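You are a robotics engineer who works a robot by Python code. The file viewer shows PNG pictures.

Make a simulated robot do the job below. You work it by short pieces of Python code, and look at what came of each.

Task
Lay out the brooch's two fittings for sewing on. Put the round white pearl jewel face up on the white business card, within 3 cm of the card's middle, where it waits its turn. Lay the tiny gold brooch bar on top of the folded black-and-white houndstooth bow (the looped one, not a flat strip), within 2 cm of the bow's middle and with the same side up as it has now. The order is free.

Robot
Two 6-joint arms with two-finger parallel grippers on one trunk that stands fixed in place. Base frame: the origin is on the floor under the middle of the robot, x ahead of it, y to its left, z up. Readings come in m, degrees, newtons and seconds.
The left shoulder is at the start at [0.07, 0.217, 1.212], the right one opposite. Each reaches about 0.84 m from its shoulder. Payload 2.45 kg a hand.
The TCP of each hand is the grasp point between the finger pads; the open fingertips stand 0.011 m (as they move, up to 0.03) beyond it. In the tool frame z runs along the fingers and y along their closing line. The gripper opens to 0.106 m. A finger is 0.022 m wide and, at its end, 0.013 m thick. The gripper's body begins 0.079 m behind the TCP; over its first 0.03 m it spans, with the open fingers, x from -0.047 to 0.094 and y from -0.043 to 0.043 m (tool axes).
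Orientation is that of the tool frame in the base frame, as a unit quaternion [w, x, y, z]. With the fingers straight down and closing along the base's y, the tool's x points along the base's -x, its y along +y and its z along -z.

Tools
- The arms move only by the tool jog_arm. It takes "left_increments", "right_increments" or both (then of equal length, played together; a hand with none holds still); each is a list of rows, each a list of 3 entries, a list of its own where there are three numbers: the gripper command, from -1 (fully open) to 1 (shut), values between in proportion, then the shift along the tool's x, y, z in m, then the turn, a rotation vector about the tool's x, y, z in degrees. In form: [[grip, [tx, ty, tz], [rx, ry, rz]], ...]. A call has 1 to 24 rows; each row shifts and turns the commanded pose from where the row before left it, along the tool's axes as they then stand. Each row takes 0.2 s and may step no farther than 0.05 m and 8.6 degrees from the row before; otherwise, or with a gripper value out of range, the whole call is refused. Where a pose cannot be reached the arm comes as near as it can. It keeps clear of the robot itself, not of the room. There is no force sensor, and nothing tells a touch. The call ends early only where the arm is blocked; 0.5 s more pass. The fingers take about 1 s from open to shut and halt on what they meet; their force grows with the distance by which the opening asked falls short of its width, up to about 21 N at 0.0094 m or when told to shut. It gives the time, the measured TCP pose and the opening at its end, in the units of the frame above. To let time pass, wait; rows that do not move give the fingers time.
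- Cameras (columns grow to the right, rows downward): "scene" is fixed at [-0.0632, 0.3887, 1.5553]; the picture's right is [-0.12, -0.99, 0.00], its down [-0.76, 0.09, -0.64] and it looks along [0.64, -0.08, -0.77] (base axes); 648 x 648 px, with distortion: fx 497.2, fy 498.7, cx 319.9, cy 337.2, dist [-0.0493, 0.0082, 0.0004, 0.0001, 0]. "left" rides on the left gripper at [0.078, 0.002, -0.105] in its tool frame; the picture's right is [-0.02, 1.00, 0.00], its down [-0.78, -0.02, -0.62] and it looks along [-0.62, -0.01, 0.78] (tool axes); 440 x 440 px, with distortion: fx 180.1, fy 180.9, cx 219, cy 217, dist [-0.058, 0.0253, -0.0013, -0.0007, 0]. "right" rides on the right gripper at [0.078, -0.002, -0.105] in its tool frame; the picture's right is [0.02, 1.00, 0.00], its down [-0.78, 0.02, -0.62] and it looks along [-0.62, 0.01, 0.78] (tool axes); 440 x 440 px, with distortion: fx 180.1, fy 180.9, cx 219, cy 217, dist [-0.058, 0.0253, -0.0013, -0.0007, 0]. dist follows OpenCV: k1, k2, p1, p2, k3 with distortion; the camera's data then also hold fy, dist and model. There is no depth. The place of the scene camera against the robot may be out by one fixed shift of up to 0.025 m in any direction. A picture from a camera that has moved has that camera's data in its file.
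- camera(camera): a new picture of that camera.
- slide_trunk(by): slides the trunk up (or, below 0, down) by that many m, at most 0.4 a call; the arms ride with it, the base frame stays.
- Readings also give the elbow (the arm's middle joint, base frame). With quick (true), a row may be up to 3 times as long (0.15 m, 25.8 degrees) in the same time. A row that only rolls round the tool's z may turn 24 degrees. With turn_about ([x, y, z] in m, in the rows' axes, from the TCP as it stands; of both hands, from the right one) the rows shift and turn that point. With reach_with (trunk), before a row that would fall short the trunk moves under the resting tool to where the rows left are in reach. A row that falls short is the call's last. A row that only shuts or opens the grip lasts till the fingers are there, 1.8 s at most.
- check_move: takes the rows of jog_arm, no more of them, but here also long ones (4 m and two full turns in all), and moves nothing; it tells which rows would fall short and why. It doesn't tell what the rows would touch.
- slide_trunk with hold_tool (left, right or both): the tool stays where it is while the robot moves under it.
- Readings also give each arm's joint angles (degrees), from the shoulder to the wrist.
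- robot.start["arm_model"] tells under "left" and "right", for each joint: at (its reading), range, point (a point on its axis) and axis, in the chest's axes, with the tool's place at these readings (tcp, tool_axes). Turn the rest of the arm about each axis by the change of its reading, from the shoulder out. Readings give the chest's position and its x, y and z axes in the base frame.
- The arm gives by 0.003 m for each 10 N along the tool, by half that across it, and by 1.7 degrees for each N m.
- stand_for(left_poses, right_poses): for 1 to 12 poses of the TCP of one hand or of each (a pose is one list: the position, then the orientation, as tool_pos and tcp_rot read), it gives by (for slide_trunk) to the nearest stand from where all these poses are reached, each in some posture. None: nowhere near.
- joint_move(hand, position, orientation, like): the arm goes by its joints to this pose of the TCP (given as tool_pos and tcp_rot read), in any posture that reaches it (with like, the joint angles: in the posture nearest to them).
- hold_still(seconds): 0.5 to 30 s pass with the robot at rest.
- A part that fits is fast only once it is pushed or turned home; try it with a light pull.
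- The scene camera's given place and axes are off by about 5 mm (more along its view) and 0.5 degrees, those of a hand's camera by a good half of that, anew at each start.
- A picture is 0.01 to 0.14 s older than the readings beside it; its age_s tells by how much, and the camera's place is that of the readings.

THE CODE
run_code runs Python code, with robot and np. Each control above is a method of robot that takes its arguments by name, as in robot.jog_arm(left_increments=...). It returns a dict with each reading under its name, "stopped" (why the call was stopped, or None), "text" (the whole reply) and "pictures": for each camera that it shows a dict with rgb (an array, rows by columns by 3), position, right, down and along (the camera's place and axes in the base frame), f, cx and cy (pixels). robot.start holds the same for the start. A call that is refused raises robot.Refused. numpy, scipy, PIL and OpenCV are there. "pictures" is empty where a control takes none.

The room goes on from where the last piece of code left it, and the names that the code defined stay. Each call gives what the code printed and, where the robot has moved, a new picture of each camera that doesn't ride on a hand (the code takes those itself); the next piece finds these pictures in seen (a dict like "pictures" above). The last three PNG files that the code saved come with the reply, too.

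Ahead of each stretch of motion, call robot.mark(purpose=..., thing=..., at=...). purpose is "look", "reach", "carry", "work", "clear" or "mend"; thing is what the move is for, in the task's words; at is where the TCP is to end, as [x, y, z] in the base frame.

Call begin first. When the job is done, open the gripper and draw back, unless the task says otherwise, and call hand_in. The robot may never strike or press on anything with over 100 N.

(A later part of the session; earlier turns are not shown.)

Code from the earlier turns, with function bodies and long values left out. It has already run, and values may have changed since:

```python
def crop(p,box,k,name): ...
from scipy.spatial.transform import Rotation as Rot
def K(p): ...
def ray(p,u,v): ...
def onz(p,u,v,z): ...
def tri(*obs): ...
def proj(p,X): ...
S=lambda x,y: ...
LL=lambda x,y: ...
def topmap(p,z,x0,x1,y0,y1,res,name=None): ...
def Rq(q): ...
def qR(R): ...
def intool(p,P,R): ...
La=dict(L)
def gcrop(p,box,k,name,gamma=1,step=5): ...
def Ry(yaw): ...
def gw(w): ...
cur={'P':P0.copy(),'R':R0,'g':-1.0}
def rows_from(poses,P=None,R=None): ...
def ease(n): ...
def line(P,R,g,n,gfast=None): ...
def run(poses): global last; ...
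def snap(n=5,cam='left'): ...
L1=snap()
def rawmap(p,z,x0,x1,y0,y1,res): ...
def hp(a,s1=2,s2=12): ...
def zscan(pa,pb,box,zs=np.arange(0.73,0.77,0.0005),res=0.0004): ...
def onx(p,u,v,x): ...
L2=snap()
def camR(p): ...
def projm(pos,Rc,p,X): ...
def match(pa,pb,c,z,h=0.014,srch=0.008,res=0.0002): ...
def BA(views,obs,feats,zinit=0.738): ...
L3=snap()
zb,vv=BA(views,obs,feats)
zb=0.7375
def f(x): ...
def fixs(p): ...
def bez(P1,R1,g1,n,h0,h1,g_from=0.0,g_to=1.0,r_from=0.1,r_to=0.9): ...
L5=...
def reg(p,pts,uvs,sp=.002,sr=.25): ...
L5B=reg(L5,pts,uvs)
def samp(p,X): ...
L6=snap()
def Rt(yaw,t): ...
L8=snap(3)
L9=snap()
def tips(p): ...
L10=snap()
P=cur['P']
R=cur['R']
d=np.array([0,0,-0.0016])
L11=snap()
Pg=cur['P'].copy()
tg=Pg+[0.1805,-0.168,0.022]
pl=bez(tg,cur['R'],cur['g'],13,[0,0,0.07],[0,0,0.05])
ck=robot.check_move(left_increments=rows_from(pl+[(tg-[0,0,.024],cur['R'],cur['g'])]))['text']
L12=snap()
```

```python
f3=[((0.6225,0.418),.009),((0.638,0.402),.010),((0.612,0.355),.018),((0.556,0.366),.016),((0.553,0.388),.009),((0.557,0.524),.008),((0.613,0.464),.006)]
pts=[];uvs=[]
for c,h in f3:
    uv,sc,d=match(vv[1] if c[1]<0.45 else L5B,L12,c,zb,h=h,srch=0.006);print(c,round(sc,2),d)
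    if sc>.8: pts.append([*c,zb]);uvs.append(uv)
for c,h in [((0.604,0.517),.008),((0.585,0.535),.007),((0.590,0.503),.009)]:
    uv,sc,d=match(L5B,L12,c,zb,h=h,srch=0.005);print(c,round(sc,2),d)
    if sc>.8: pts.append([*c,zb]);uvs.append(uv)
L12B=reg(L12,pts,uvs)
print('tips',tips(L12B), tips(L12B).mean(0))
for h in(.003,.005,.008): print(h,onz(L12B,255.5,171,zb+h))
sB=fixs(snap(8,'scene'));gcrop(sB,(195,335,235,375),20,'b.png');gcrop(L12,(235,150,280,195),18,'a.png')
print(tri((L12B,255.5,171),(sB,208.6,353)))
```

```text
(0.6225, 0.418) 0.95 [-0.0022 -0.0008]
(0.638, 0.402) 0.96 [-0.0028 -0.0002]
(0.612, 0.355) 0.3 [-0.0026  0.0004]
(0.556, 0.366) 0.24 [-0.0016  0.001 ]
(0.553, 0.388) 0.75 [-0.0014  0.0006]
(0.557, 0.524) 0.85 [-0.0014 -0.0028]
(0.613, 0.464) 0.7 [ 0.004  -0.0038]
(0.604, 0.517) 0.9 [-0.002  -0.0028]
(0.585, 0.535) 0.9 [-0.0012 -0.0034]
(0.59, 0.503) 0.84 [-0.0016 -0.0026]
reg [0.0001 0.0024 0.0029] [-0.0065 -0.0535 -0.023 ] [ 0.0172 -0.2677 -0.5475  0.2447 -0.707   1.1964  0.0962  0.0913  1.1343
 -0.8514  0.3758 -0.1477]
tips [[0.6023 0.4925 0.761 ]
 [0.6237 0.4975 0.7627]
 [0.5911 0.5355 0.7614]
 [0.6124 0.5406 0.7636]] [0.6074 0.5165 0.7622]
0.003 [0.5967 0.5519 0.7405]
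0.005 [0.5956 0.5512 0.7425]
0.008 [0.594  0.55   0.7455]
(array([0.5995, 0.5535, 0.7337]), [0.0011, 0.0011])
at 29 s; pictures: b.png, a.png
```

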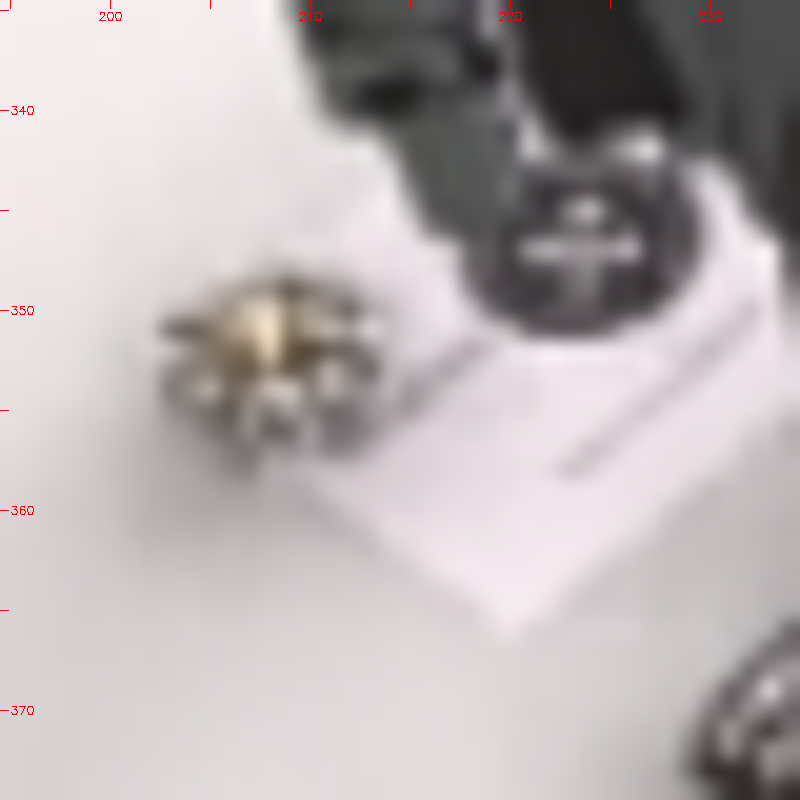

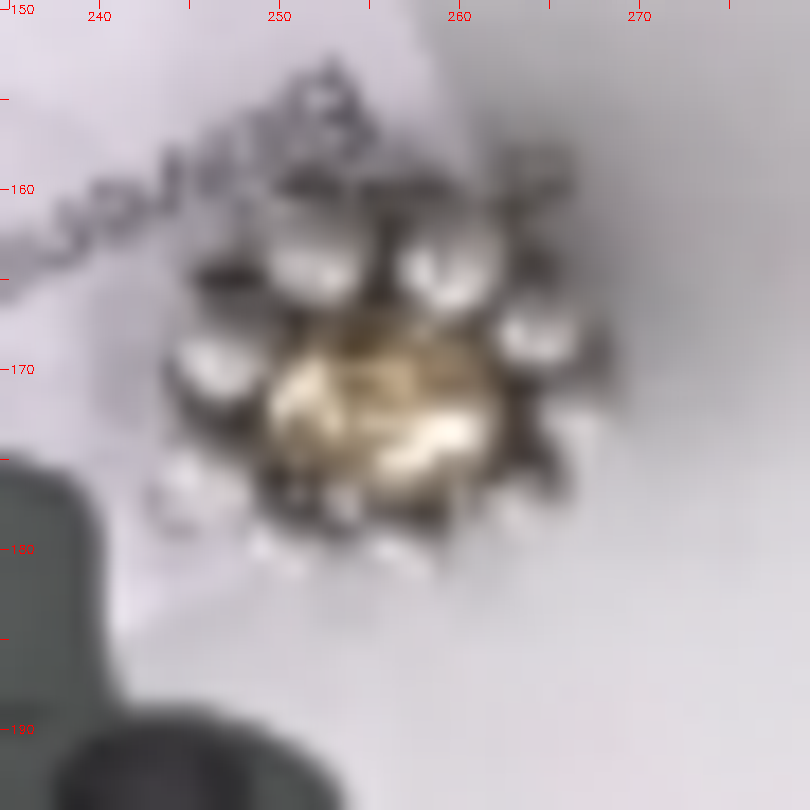

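```python
allv=[La,L1,L2,L3,L5,L6,L8,L9,L10,L12];names='La L1 L2 L3 L5 L6 L8 L9 L10 L12'.split()
z1=0.736
cand=[(1,(0.5455,0.247),.012),(1,(0.571,0.260),.012),(1,(0.612,0.355),.014),(1,(0.556,0.366),.012),(1,(0.553,0.388),.009),(1,(0.6225,0.418),.009),(1,(0.638,0.402),.010),(1,(0.578,0.30),.02),(1,(0.552,0.333),.018),(1,(0.540,0.283),.018),(1,(0.8365,0.176),.02),
(4,(0.610,0.5155),.016),(4,(0.604,0.517),.008),(4,(0.585,0.535),.007),(4,(0.590,0.503),.009),(4,(0.557,0.526),.008),(4,(0.643,0.498),.012),(4,(0.466,0.512),.012),(4,(0.445,0.488),.010),
(7,(0.362,0.607),.012),(7,(0.348,0.590),.012),(7,(0.464,0.512),.012),(7,(0.486,0.84),.015)]
obs=[];feats=[]
def inside(p,c,h):
    for dx in(-h,h):
        for dy in(-h,h):
            X=np.array([c[0]+dx,c[1]+dy,z1])
            if (X-p['position'])@p['along']<.03: return False
            u,v=proj(p,X)
            if not(2<u<438 and 2<v<300): return False
    return True
for ref,c,h in cand:
    k=len(feats);o_=[(ref,k,proj(allv[ref],[*c,z1]))];txt=''
    for i,p in enumerate(allv):
        if i==ref or not inside(p,c,h): continue
        uv,sc,d=match(allv[ref],p,c,z1,h=h,srch=0.005)
        if sc>.8 and np.abs(d).max()<.0046: o_.append((i,k,uv));txt+=' %s(%.1f,%.1f)'%(names[i],d[0]*1e3,d[1]*1e3)
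    print(c,txt)
    if len(o_)>1: obs+=o_;feats.append((c,h))
zg,vg=BA(allv,obs,feats,z1)
for i in(3,8,9): print(names[i],'tips over table',tips(vg[i])[:,2]-zg)
```

```text
(0.5455, 0.247)  La(0.0,0.8) L2(-1.2,0.4) L3(-0.2,1.4) L6(-3.2,0.8)
(0.571, 0.26)  La(-0.6,-1.2) L2(-1.6,0.6) L3(-0.6,0.8) L5(-2.2,-2.0)
(0.612, 0.355)  L2(-1.6,0.4) L3(-0.6,1.0)
(0.556, 0.366)  La(0.0,-0.8) L2(-1.4,0.4) L3(0.0,0.4) L5(-1.8,-1.0) L6(-3.2,-0.2)
(0.553, 0.388)  La(-0.4,-1.2) L6(-3.2,-0.2)
(0.6225, 0.418)  La(-0.4,-1.0) L2(-1.6,0.2) L9(-2.2,-4.0) L12(-2.4,-1.8)
(0.638, 0.402)  La(-0.8,-0.6) L2(-1.6,0.2) L3(-0.6,0.8) L6(-3.6,0.0) L8(1.4,-4.6) L9(-2.6,-3.6) L12(-2.8,-1.4)
(0.578, 0.3)  La(-0.2,-0.4) L2(-1.6,0.4) L3(-0.4,1.0)
(0.552, 0.333)  La(-0.2,-0.6) L2(-1.4,0.4) L3(-0.2,1.0) L5(-1.8,-0.8) L6(-3.2,-0.4)
(0.54, 0.283)  La(0.0,-0.2) L2(-1.4,0.6) L3(-0.2,1.2) L5(-1.8,-1.6) L6(-3.0,0.4)
(0.8365, 0.176)  La(-1.8,1.0)
(0.61, 0.5155)  La(1.4,0.2) L6(-1.2,0.4) L8(2.8,-3.4) L9(-0.4,-3.4) L10(1.2,-3.2) L12(-0.2,-1.6)
(0.604, 0.517)  L6(-1.2,0.4) L12(-0.2,-1.6)
(0.585, 0.535)  La(1.6,0.0) L6(-1.0,0.4) L8(3.4,-4.2) L9(0.6,-4.2) L10(1.2,-3.2)
(0.59, 0.503)  La(3.8,-2.0) L6(-1.0,0.6) L9(-0.2,-3.0) L12(0.4,-1.6)
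(0.557, 0.526)  L6(-1.0,0.2) L8(2.4,-4.0) L9(0.6,-4.4) L10(1.6,-3.6) L12(0.0,-1.8)
(0.643, 0.498)  La(0.8,1.2) L6(-1.2,0.4) L8(3.6,-4.2) L9(1.0,-4.4) L10(3.4,-4.6)
(0.466, 0.512)  L8(2.6,-3.6) L9(0.8,-3.2)
(0.445, 0.488) 
(0.362, 0.607)  L8(1.0,0.0) L10(0.0,0.6)
(0.348, 0.59) 
(0.464, 0.512)  L8(1.8,-0.2)
(0.486, 0.84)  L8(0.4,1.2) L10(0.6,3.2)
z 0.737229457951366 +- 0.0004875711989901242 mount [ 0.0794  0.1661 -0.2154] cost 50.67947964393139
0 dp [-0.0001  0.0009 -0.0001] h 0.3341208082846089 +- 0.0007861916020299403
1 dp [-0.0004  0.0004 -0.0007] h 0.214327199678497 +- 0.0006315954638059701
2 dp [ 0.0006 -0.0001 -0.    ] h 0.15626792604188278 +- 0.0005342869129461913
3 dp [-0.0004 -0.0008  0.0007] h 0.13975144393845307 +- 0.000501464524547013
4 dp [ 0.0005 -0.0015 -0.0004] h 0.1723579253563442 +- 0.00043735540170428177
5 dp [ 0.0012 -0.0016  0.0002] h 0.1436763299635837 +- 0.0004578995183657362
6 dp [-0.0004  0.0003 -0.0006] h 0.25034658918127106 +- 0.0008306448845096067
7 dp [-0.0003  0.0008  0.0006] h 0.1705354358579284 +- 0.0006103805170109415
8 dp [ 0.     -0.0002 -0.0002] h 0.1292384575686396 +- 0.0005476589460410655
9 dp [-0.      0.0006  0.0009] h 0.14776633568324438 +- 0.0005053860367030125
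L3 tips over table [0.0031 0.0019 0.0026 0.0021]
L10 tips over table [0.0027 0.0043 0.0026 0.0048]
L12 tips over table [0.0214 0.0231 0.0213 0.0236]
at 29 s; pictures: none, as the robot has not moved
```

```python
V=vg[9]
jw=onz(V,255.6,171.3,zg+.004);T=tips(V);print('jewel',jw,'tips',T.mean(0))
Tt=cur['R'].inv().apply(T-cur['P'])   # tip corners in the tool frame, camera world
choice=None
for t in (4,5,6,8):
    Rn=Rot.from_rotvec(cur['R'].apply([0,1,0])*np.radians(8-t))*cur['R']
    Tn=Rn.apply(Tt)
    fw=np.array([np.cos(np.radians(15)),np.sin(np.radians(15)),0])
    Pn=np.r_[(jw+0.0015*fw-Tn.mean(0))[:2],zg+0.0022-Tn[:,2].min()]
    pl=bez(Pn,Rn,gw(0.036),8,[-0.007,0.02,0.003],[0,0,0.03],g_from=0,g_to=.45,r_from=0,r_to=.7)
    ck=robot.check_move(left_increments=rows_from(pl+[(Pn+[0.004,0.003,-0.003],Rn,0)]))['text'];print(t,Rn.as_matrix()[:,2],Pn,ck[:100])
    if choice is None and 'every row' in ck: choice=(t,Pn,Rn,pl)
t,Pn,Rn,pl=choice
for p,r_,g in pl: print((p+r_.apply(Tt)).mean(0),round((1-g)*.053,3))
```

```text
jewel [0.5947 0.5495 0.7412] tips [0.6072 0.5151 0.7596]
4 [ 0.0628  0.0193 -0.9978] [0.5952 0.5502 0.771 ] left hand would fall short: row 9 (row 9: the arm is stretched; short by 0.007 m and 0.0 degrees; th
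5 [ 0.0797  0.0237 -0.9965] [0.5946 0.55   0.7712] every row is in reach
6 [ 0.0965  0.028  -0.9949] [0.5941 0.5499 0.7713] every row is in reach
8 [ 0.13    0.0368 -0.9908] [0.593  0.5496 0.7716] every row is in reach
[0.6064 0.517  0.7599] 0.019
[0.6044 0.5223 0.7608] 0.026
[0.6015 0.5303 0.7621] 0.032
[0.5986 0.5399 0.7621] 0.036
[0.5967 0.5473 0.7559] 0.036
[0.5962 0.5494 0.7476] 0.036
[0.5962 0.5498 0.7419] 0.036
[0.5962 0.5498 0.7399] 0.036
at 29 s; pictures: scene
```

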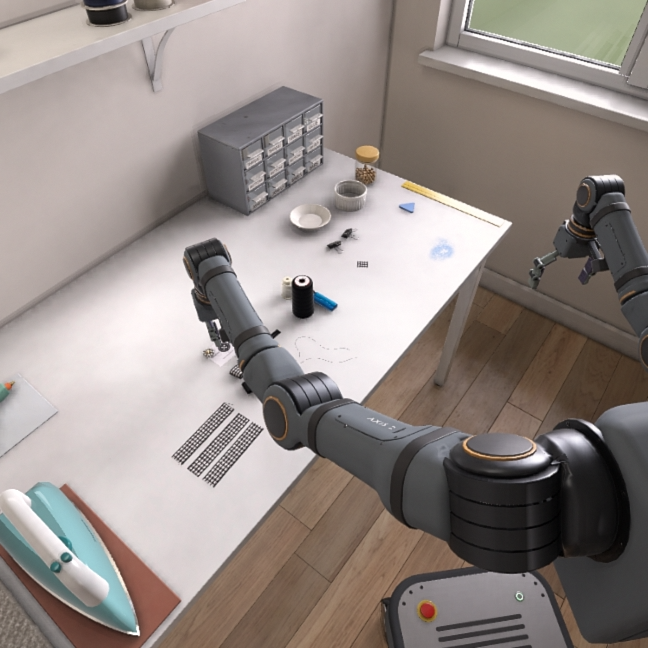

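```python
robot.mark(purpose='mend',thing='round white pearl jewel',at=[float(x) for x in Pn])
r=run(pl)
L13=snap();gcrop(L13,(170,135,270,235),9,'a.png',.8);crop(L13,(0,0,440,440),2,'l.png')
def addview(p,ref,lst):
    pts=[];uvs=[]
    for c,h in lst:
        if not inside(p,c,h): continue
        uv,sc,d=match(ref,p,c,zg,h=h,srch=0.005);print(c,round(sc,2),d)
        if sc>.85 and np.abs(d).max()<.0046: pts.append([*c,zg]);uvs.append(uv)
    return reg(p,pts,uvs,sp=.0012,sr=.12)
lst=[((0.6205,0.417),.009),((0.636,0.401),.009),((0.555,0.389),.009),((0.556,0.524),.008),((0.590,0.502),.009),((0.600,0.509),.007),((0.613,0.464),.005),((0.570,0.492),.006),((0.612,0.355),.014)]
L13B=addview(L13,vg[9],lst);print(tips(L13B)[:,2]-zg, tips(L13)[:,2]-zg)
```

```text
t 31.7 stopped None pos [0.5945 0.5498 0.771 ] err [-0.0001 -0.0002 -0.0002] roterr [-0.0373 -0.2302 -0.2506] w 0.0359 j [57.1, 33.2, 0.0, 27.9, 18.5, -84.4, -14.5] chest [0.005, 0.0004, 1.1316]
(0.6205, 0.417) 0.97 [ 0.0014 -0.001 ]
(0.636, 0.401) 0.97 [ 0.0016 -0.0012]
(0.556, 0.524) 0.94 [ 0.0008 -0.0002]
(0.59, 0.502) 0.87 [0.0014 0.    ]
(0.6, 0.509) 0.93 [ 0.0012 -0.0002]
(0.613, 0.464) 0.92 [ 0.0018 -0.001 ]
(0.57, 0.492) 0.78 [ 0.0012 -0.0004]
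reg [-0.0004  0.     -0.0011] [ 0.0061  0.0261 -0.0077] [-0.1238  0.2234 -0.0177  0.1232  0.2867  0.3956 -0.9084 -0.72   -0.1134
  0.21    0.9066 -0.6936]
[0.0016 0.0023 0.0014 0.0026] [0.0029 0.0035 0.0026 0.0039]
at 32 s; pictures: scene, a.png, l.png
```

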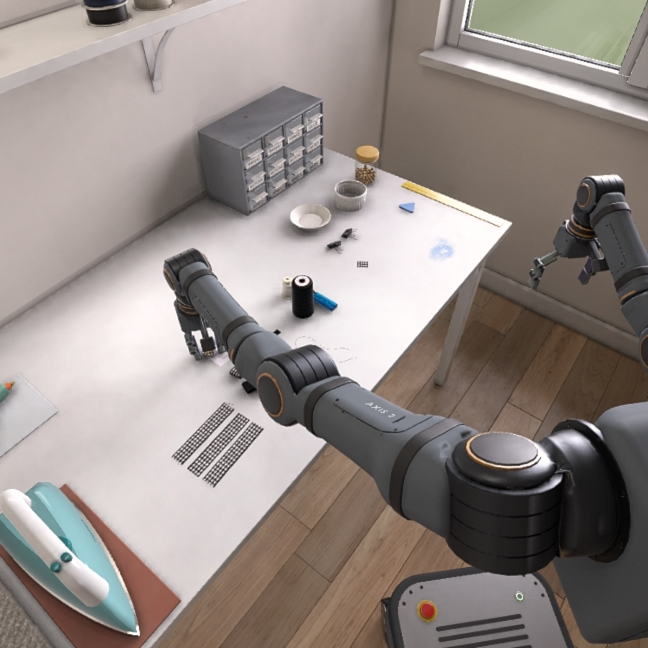

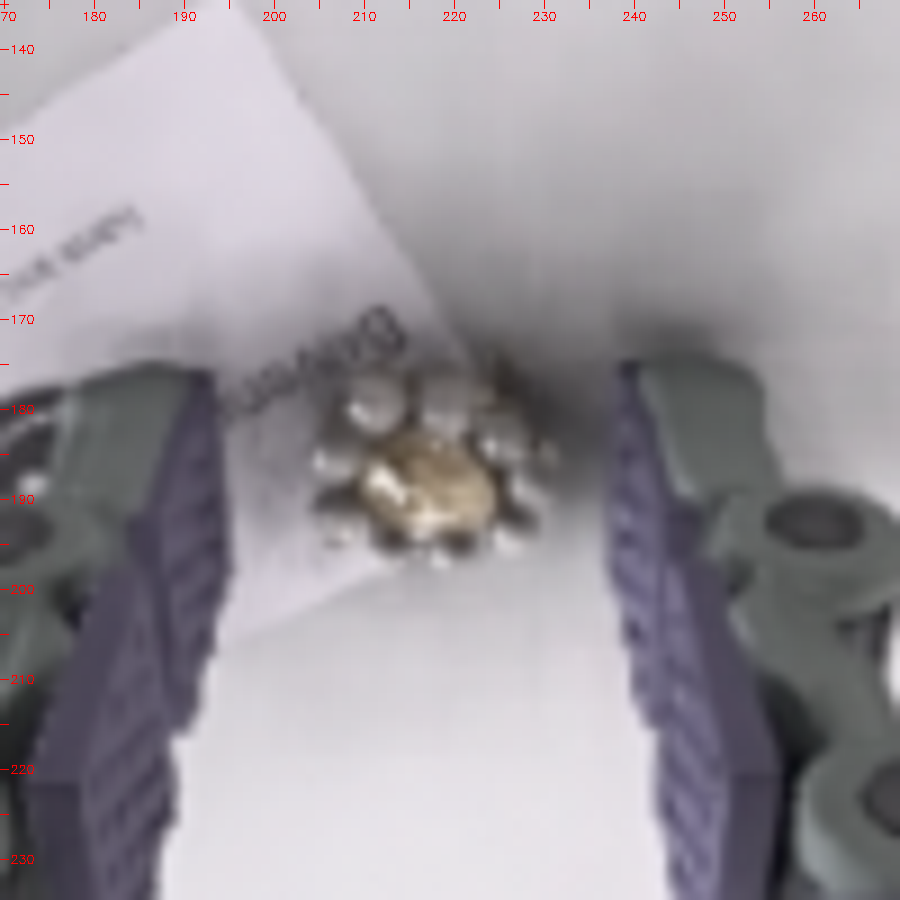

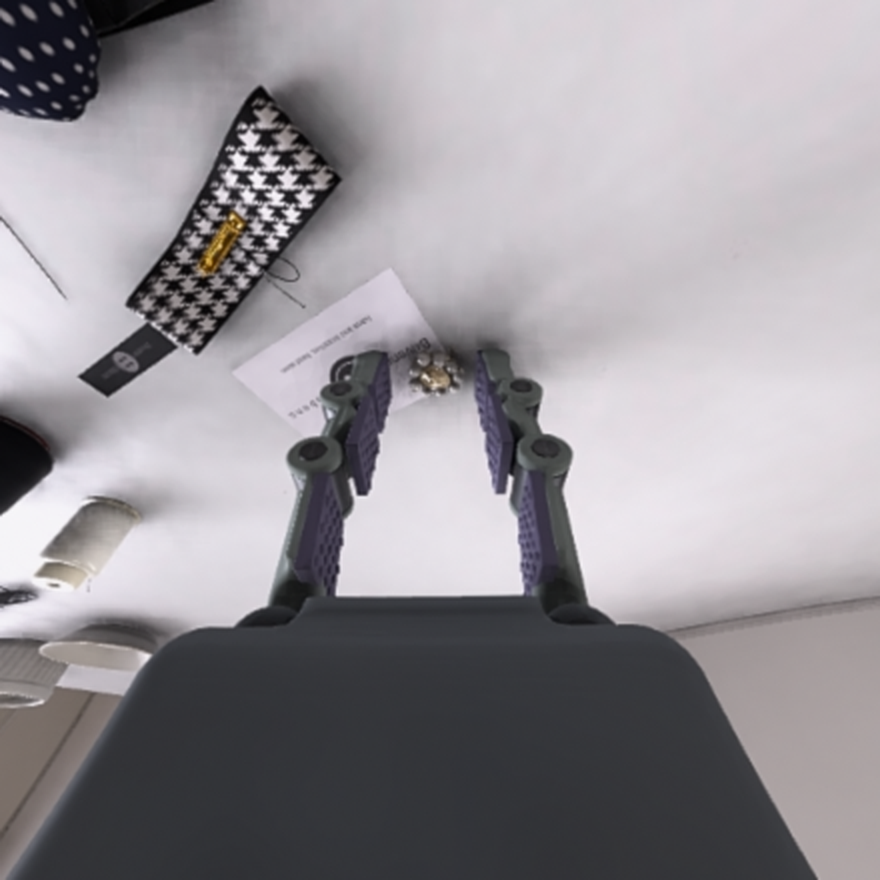

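```python
P=cur['P'];R=cur['R'];d=np.array([-0.0003,0.001,-0.0009])
r=run([(P+d*.6,R,gw(0.030)),(P+d,R,gw(0.025)),(P+d,R,gw(0.020)),(P+d,R,gw(0.0145))])
L14=snap();gcrop(L14,(170,135,270,235),9,'a.png',.7)
L14B=addview(L14,vg[9],lst);print(tips(L14B)[:,2]-zg, tips(L14)[:,2]-zg);print('jewel',onz(L14B,216,188.5,zg+.004))
```

```text
t 33.0 stopped None pos [0.5941 0.5508 0.7713] err [-0.0001  0.      0.0012] roterr [-0.2608  0.1979  0.1051] w 0.0241 j [58.6, 33.3, 0.0, 25.5, 18.0, -83.8, -15.2] chest [0.0049, 0.0004, 1.1316]
(0.6205, 0.417) 0.97 [ 0.     -0.0024]
(0.636, 0.401) 0.97 [ 0.     -0.0024]
(0.556, 0.524) 0.47 [0.0024 0.003 ]
(0.59, 0.502) 0.73 [-0.005   0.0038]
(0.6, 0.509) 0.96 [-0.0046  0.0026]
(0.613, 0.464) 0.46 [0.003  0.0002]
(0.57, 0.492) 0.87 [ 0.0002 -0.0022]
reg [ 0.      0.002  -0.0002] [ 0.0167 -0.004   0.0561] [ 0.1579  0.2582  0.0364  0.2501  0.042  -0.4448]
[0.0021 0.0026 0.002  0.003 ] [0.0022 0.0028 0.0022 0.0033]
jewel [0.5954 0.5509 0.7412]
at 33 s; pictures: scene, a.png
```

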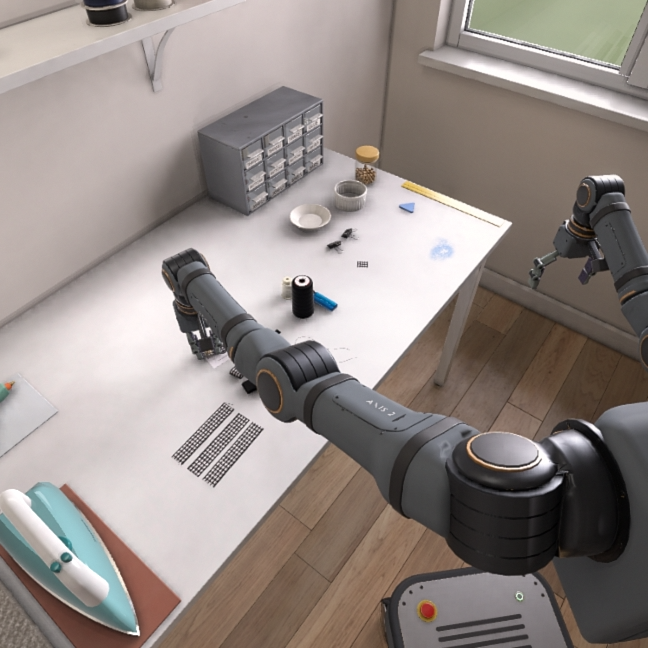

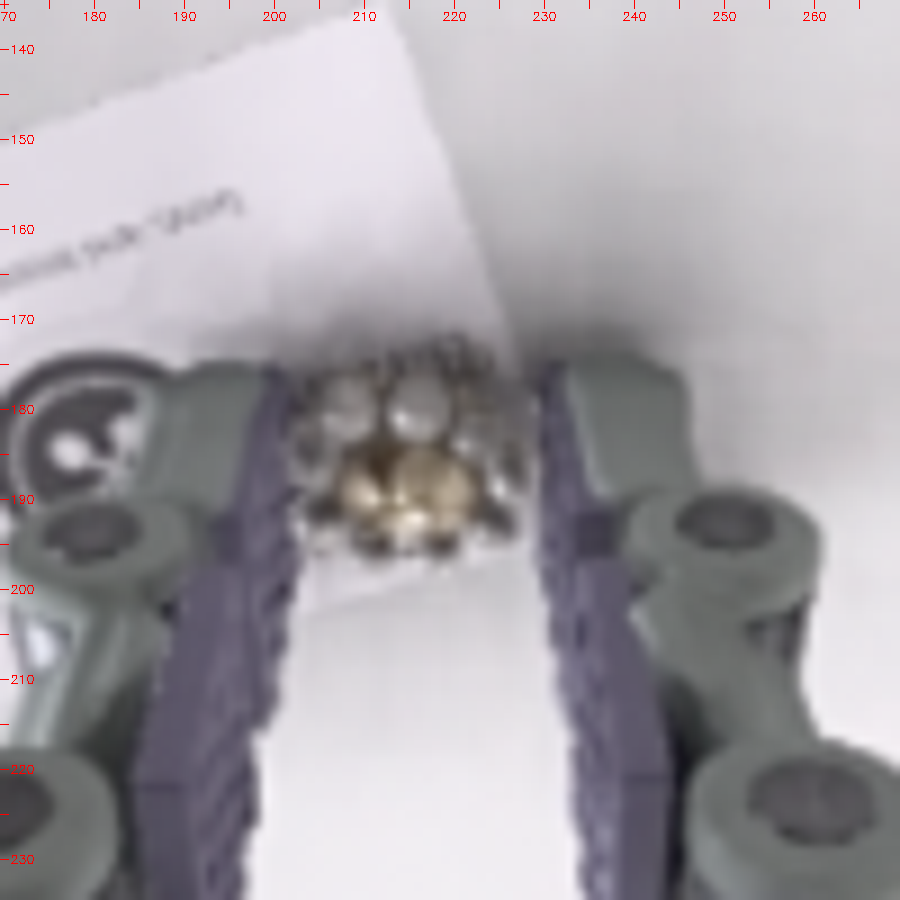

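```python
crop(L14,(100,110,260,270),6,'a.png')
topmap(L14B,zg,0.53,0.68,0.44,0.60,0.0002,'b.png');topmap(L13B,zg,0.53,0.68,0.44,0.60,0.0002,'c.png');
```

```text
at 33 s; pictures: a.png, b.png, c.png
```

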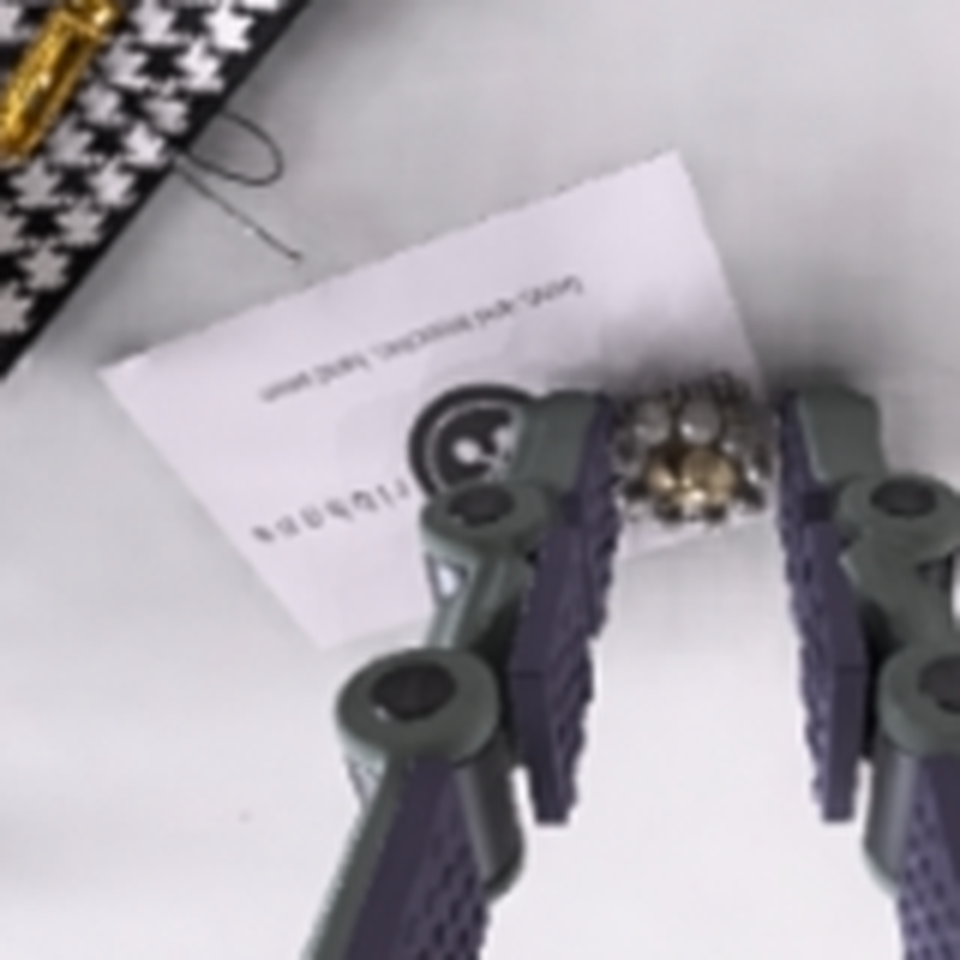

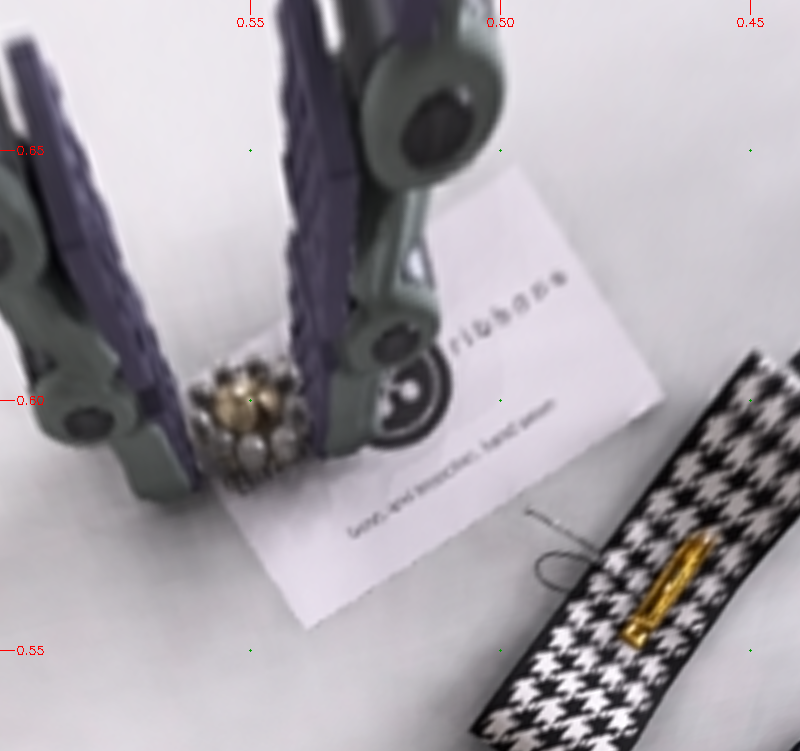

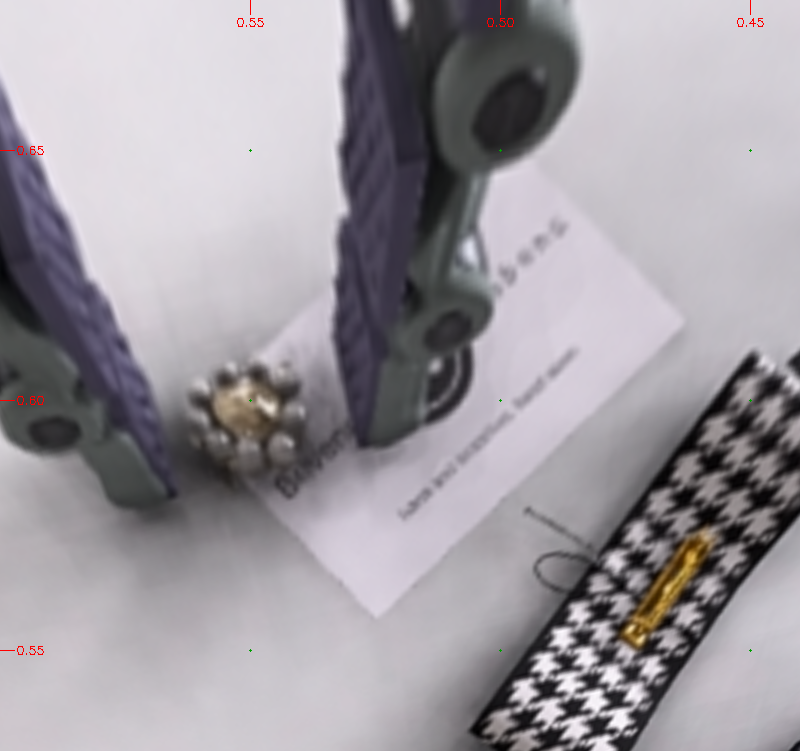

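```python
tg=cur['P']+[0.006,-0.033,0.002]
pl=bez(tg,cur['R'],cur['g'],8,[0,0,0.017],[0,0,0.015])
ck=robot.check_move(left_increments=rows_from(pl))['text'];print(ck);assert 'every row' in ck
robot.mark(purpose='mend',thing='round white pearl jewel',at=[float(x) for x in tg])
r=run(pl)
L15=snap();gcrop(L15,(170,135,270,235),9,'a.png',.7)
lst2=[((0.6205,0.417),.009),((0.636,0.401),.009),((0.555,0.389),.009),((0.570,0.490),.006),((0.612,0.355),.014)]
L15B=addview(L15,vg[9],lst2);print(tips(L15B)[:,2]-zg, tips(L15)[:,2]-zg)
topmap(L15B,zg,0.53,0.68,0.44,0.60,0.0002,'b.png');
```

```text
every row is in reach
t 35.8 stopped None pos [0.6013 0.5194 0.7729] err [ 0.0012  0.0016 -0.0004] roterr [-0.0047 -0.0005  0.1136] w 0.0241 j [52.5, 31.2, 0.0, 37.0, 19.4, -88.7, -9.9] chest [0.005, 0.0003, 1.1316]
(0.6205, 0.417) 0.96 [ 0.0004 -0.001 ]
(0.636, 0.401) 0.97 [ 0.0004 -0.0012]
(0.57, 0.49) 0.87 [ 0.0004 -0.0004]
reg [ 0.      0.0004 -0.0007] [0.0093 0.0053 0.0698] [ 0.1056  0.1591  0.422   0.3421 -0.3376 -0.5338]
[0.0041 0.0046 0.0041 0.0052] [0.0047 0.0053 0.0049 0.006 ]
at 36 s; pictures: scene, a.png, b.png
```

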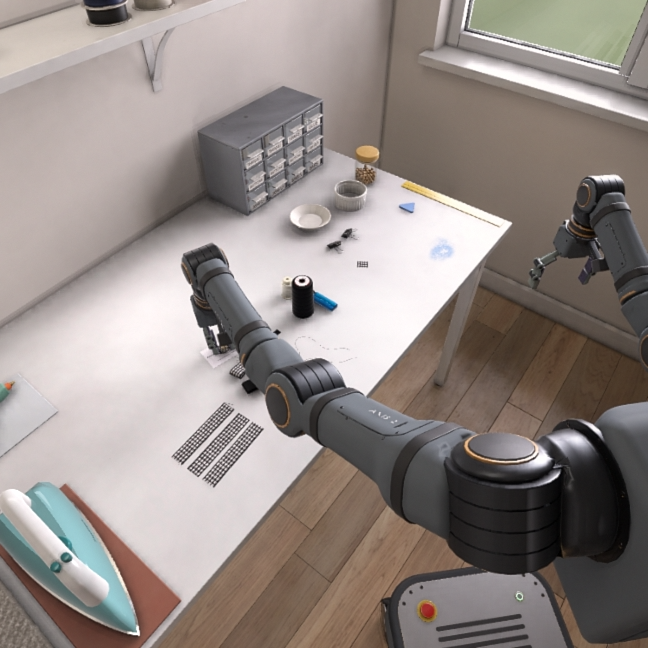

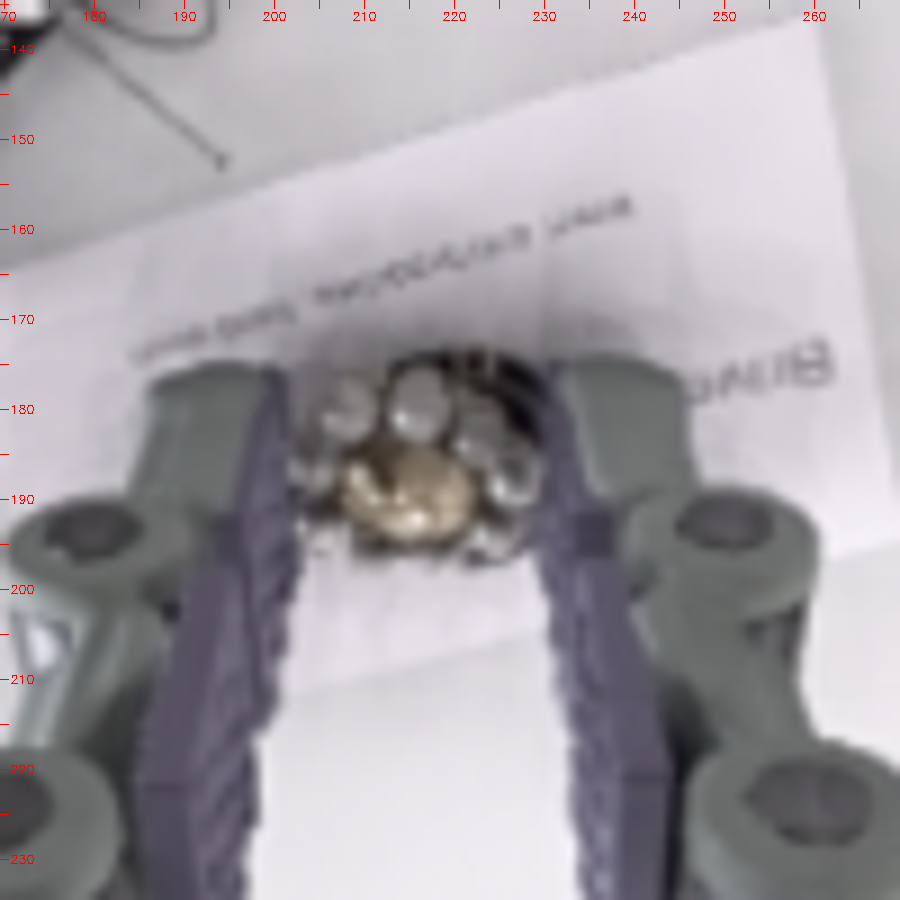

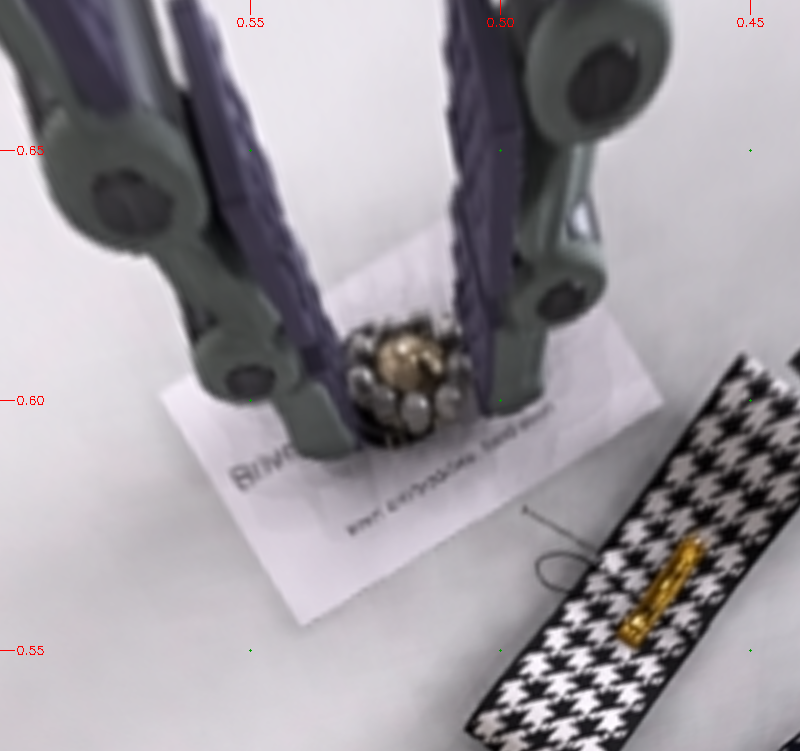

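```python
P=cur['P'].copy();R=cur['R'];g0=cur['g'];d=np.array([0,0,-0.0012])
rel=[(P+d,R,g0),(P+d,R,gw(0.023)),(P+d,R,gw(0.029)),(P+d,R,gw(0.035)),(P+d+[0,0,.0005],R,gw(0.038))]
cur['P']=rel[-1][0];cur['g']=rel[-1][2]
end=P+[-0.025,-0.015,0.125]
up=bez(end,R,-1.0,8,[0,0,0.06],[0.015,0.01,-0.03],g_from=.3,g_to=1.0)
cur['P']=P;cur['g']=g0
ck=robot.check_move(left_increments=rows_from(rel+up))['text'];print(ck);assert 'every row' in ck
robot.mark(purpose='clear',thing='round white pearl jewel',at=[float(x) for x in end])
r=run(rel+up)
L16=snap(8);crop(L16,(0,0,440,440),2,'l.png');gcrop(L16,(140,70,270,200),7,'a.png',.9)
topmap(L16,zg+.003,0.51,0.67,0.42,0.59,0.0002,'b.png');
```

```text
every row is in reach
t 39.3 stopped None pos [0.5758 0.5014 0.898 ] err [-0.0005 -0.003   0.0001] roterr [ 0.0099 -0.114   0.1131] w 0.1061 j [49.3, 36.7, 0.0, 63.3, 26.2, -111.2, -2.5] chest [0.005, 0.0003, 1.1316]
at 39 s; pictures: scene, l.png, a.png, b.png
```

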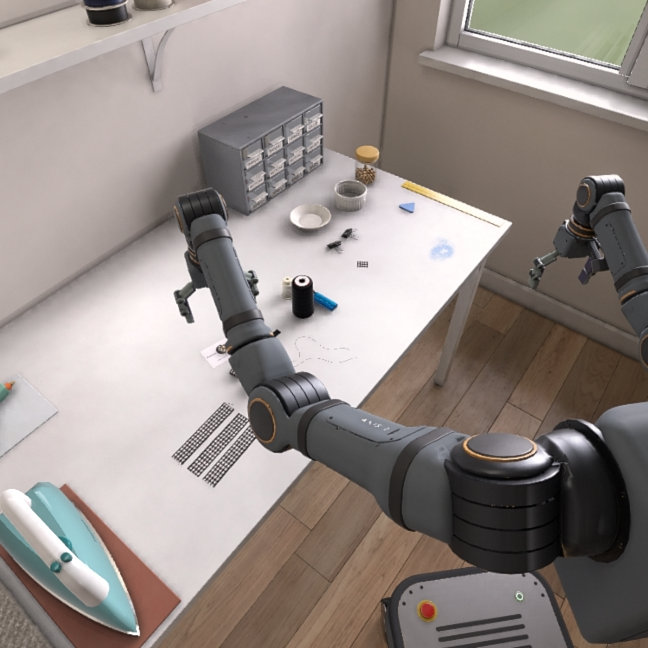

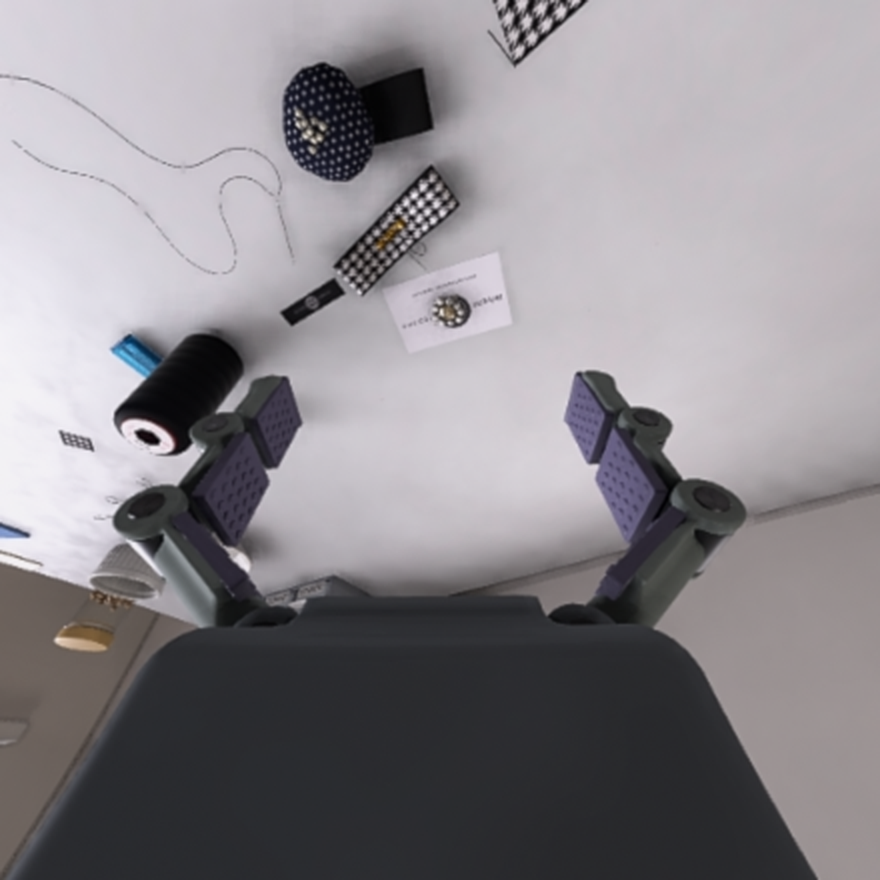

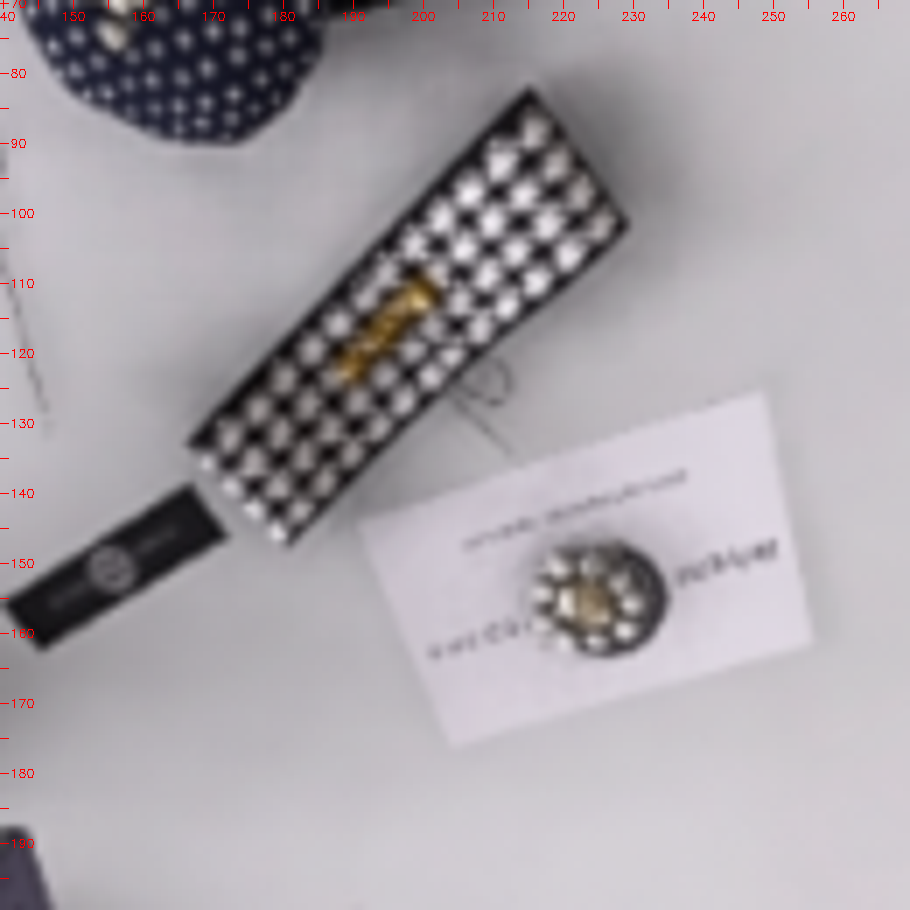

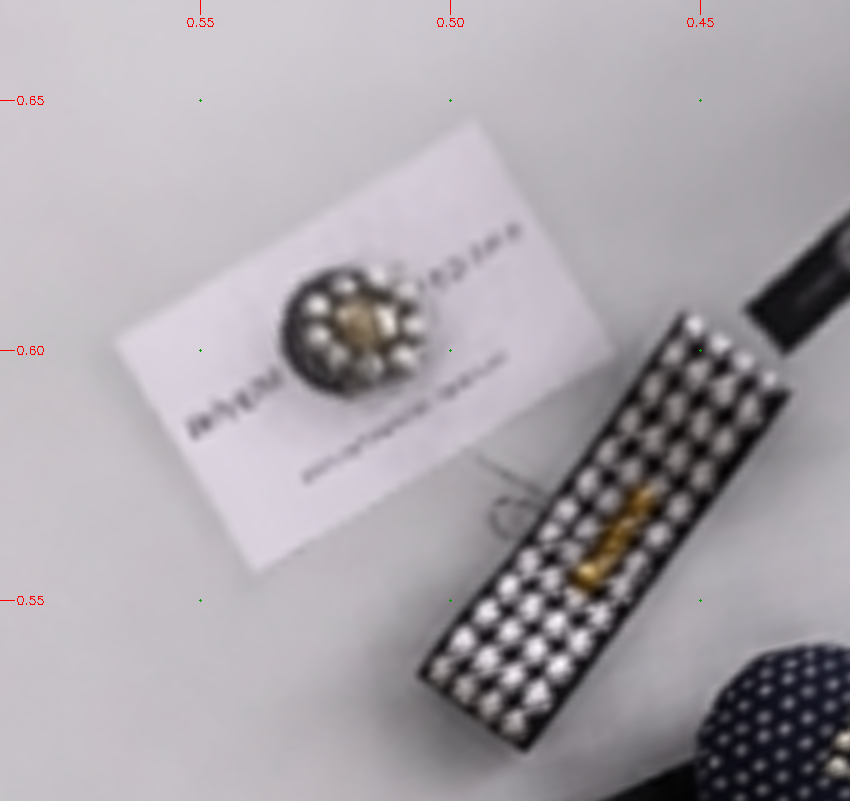

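Request:
hand_in()

```text
Handed in.
```

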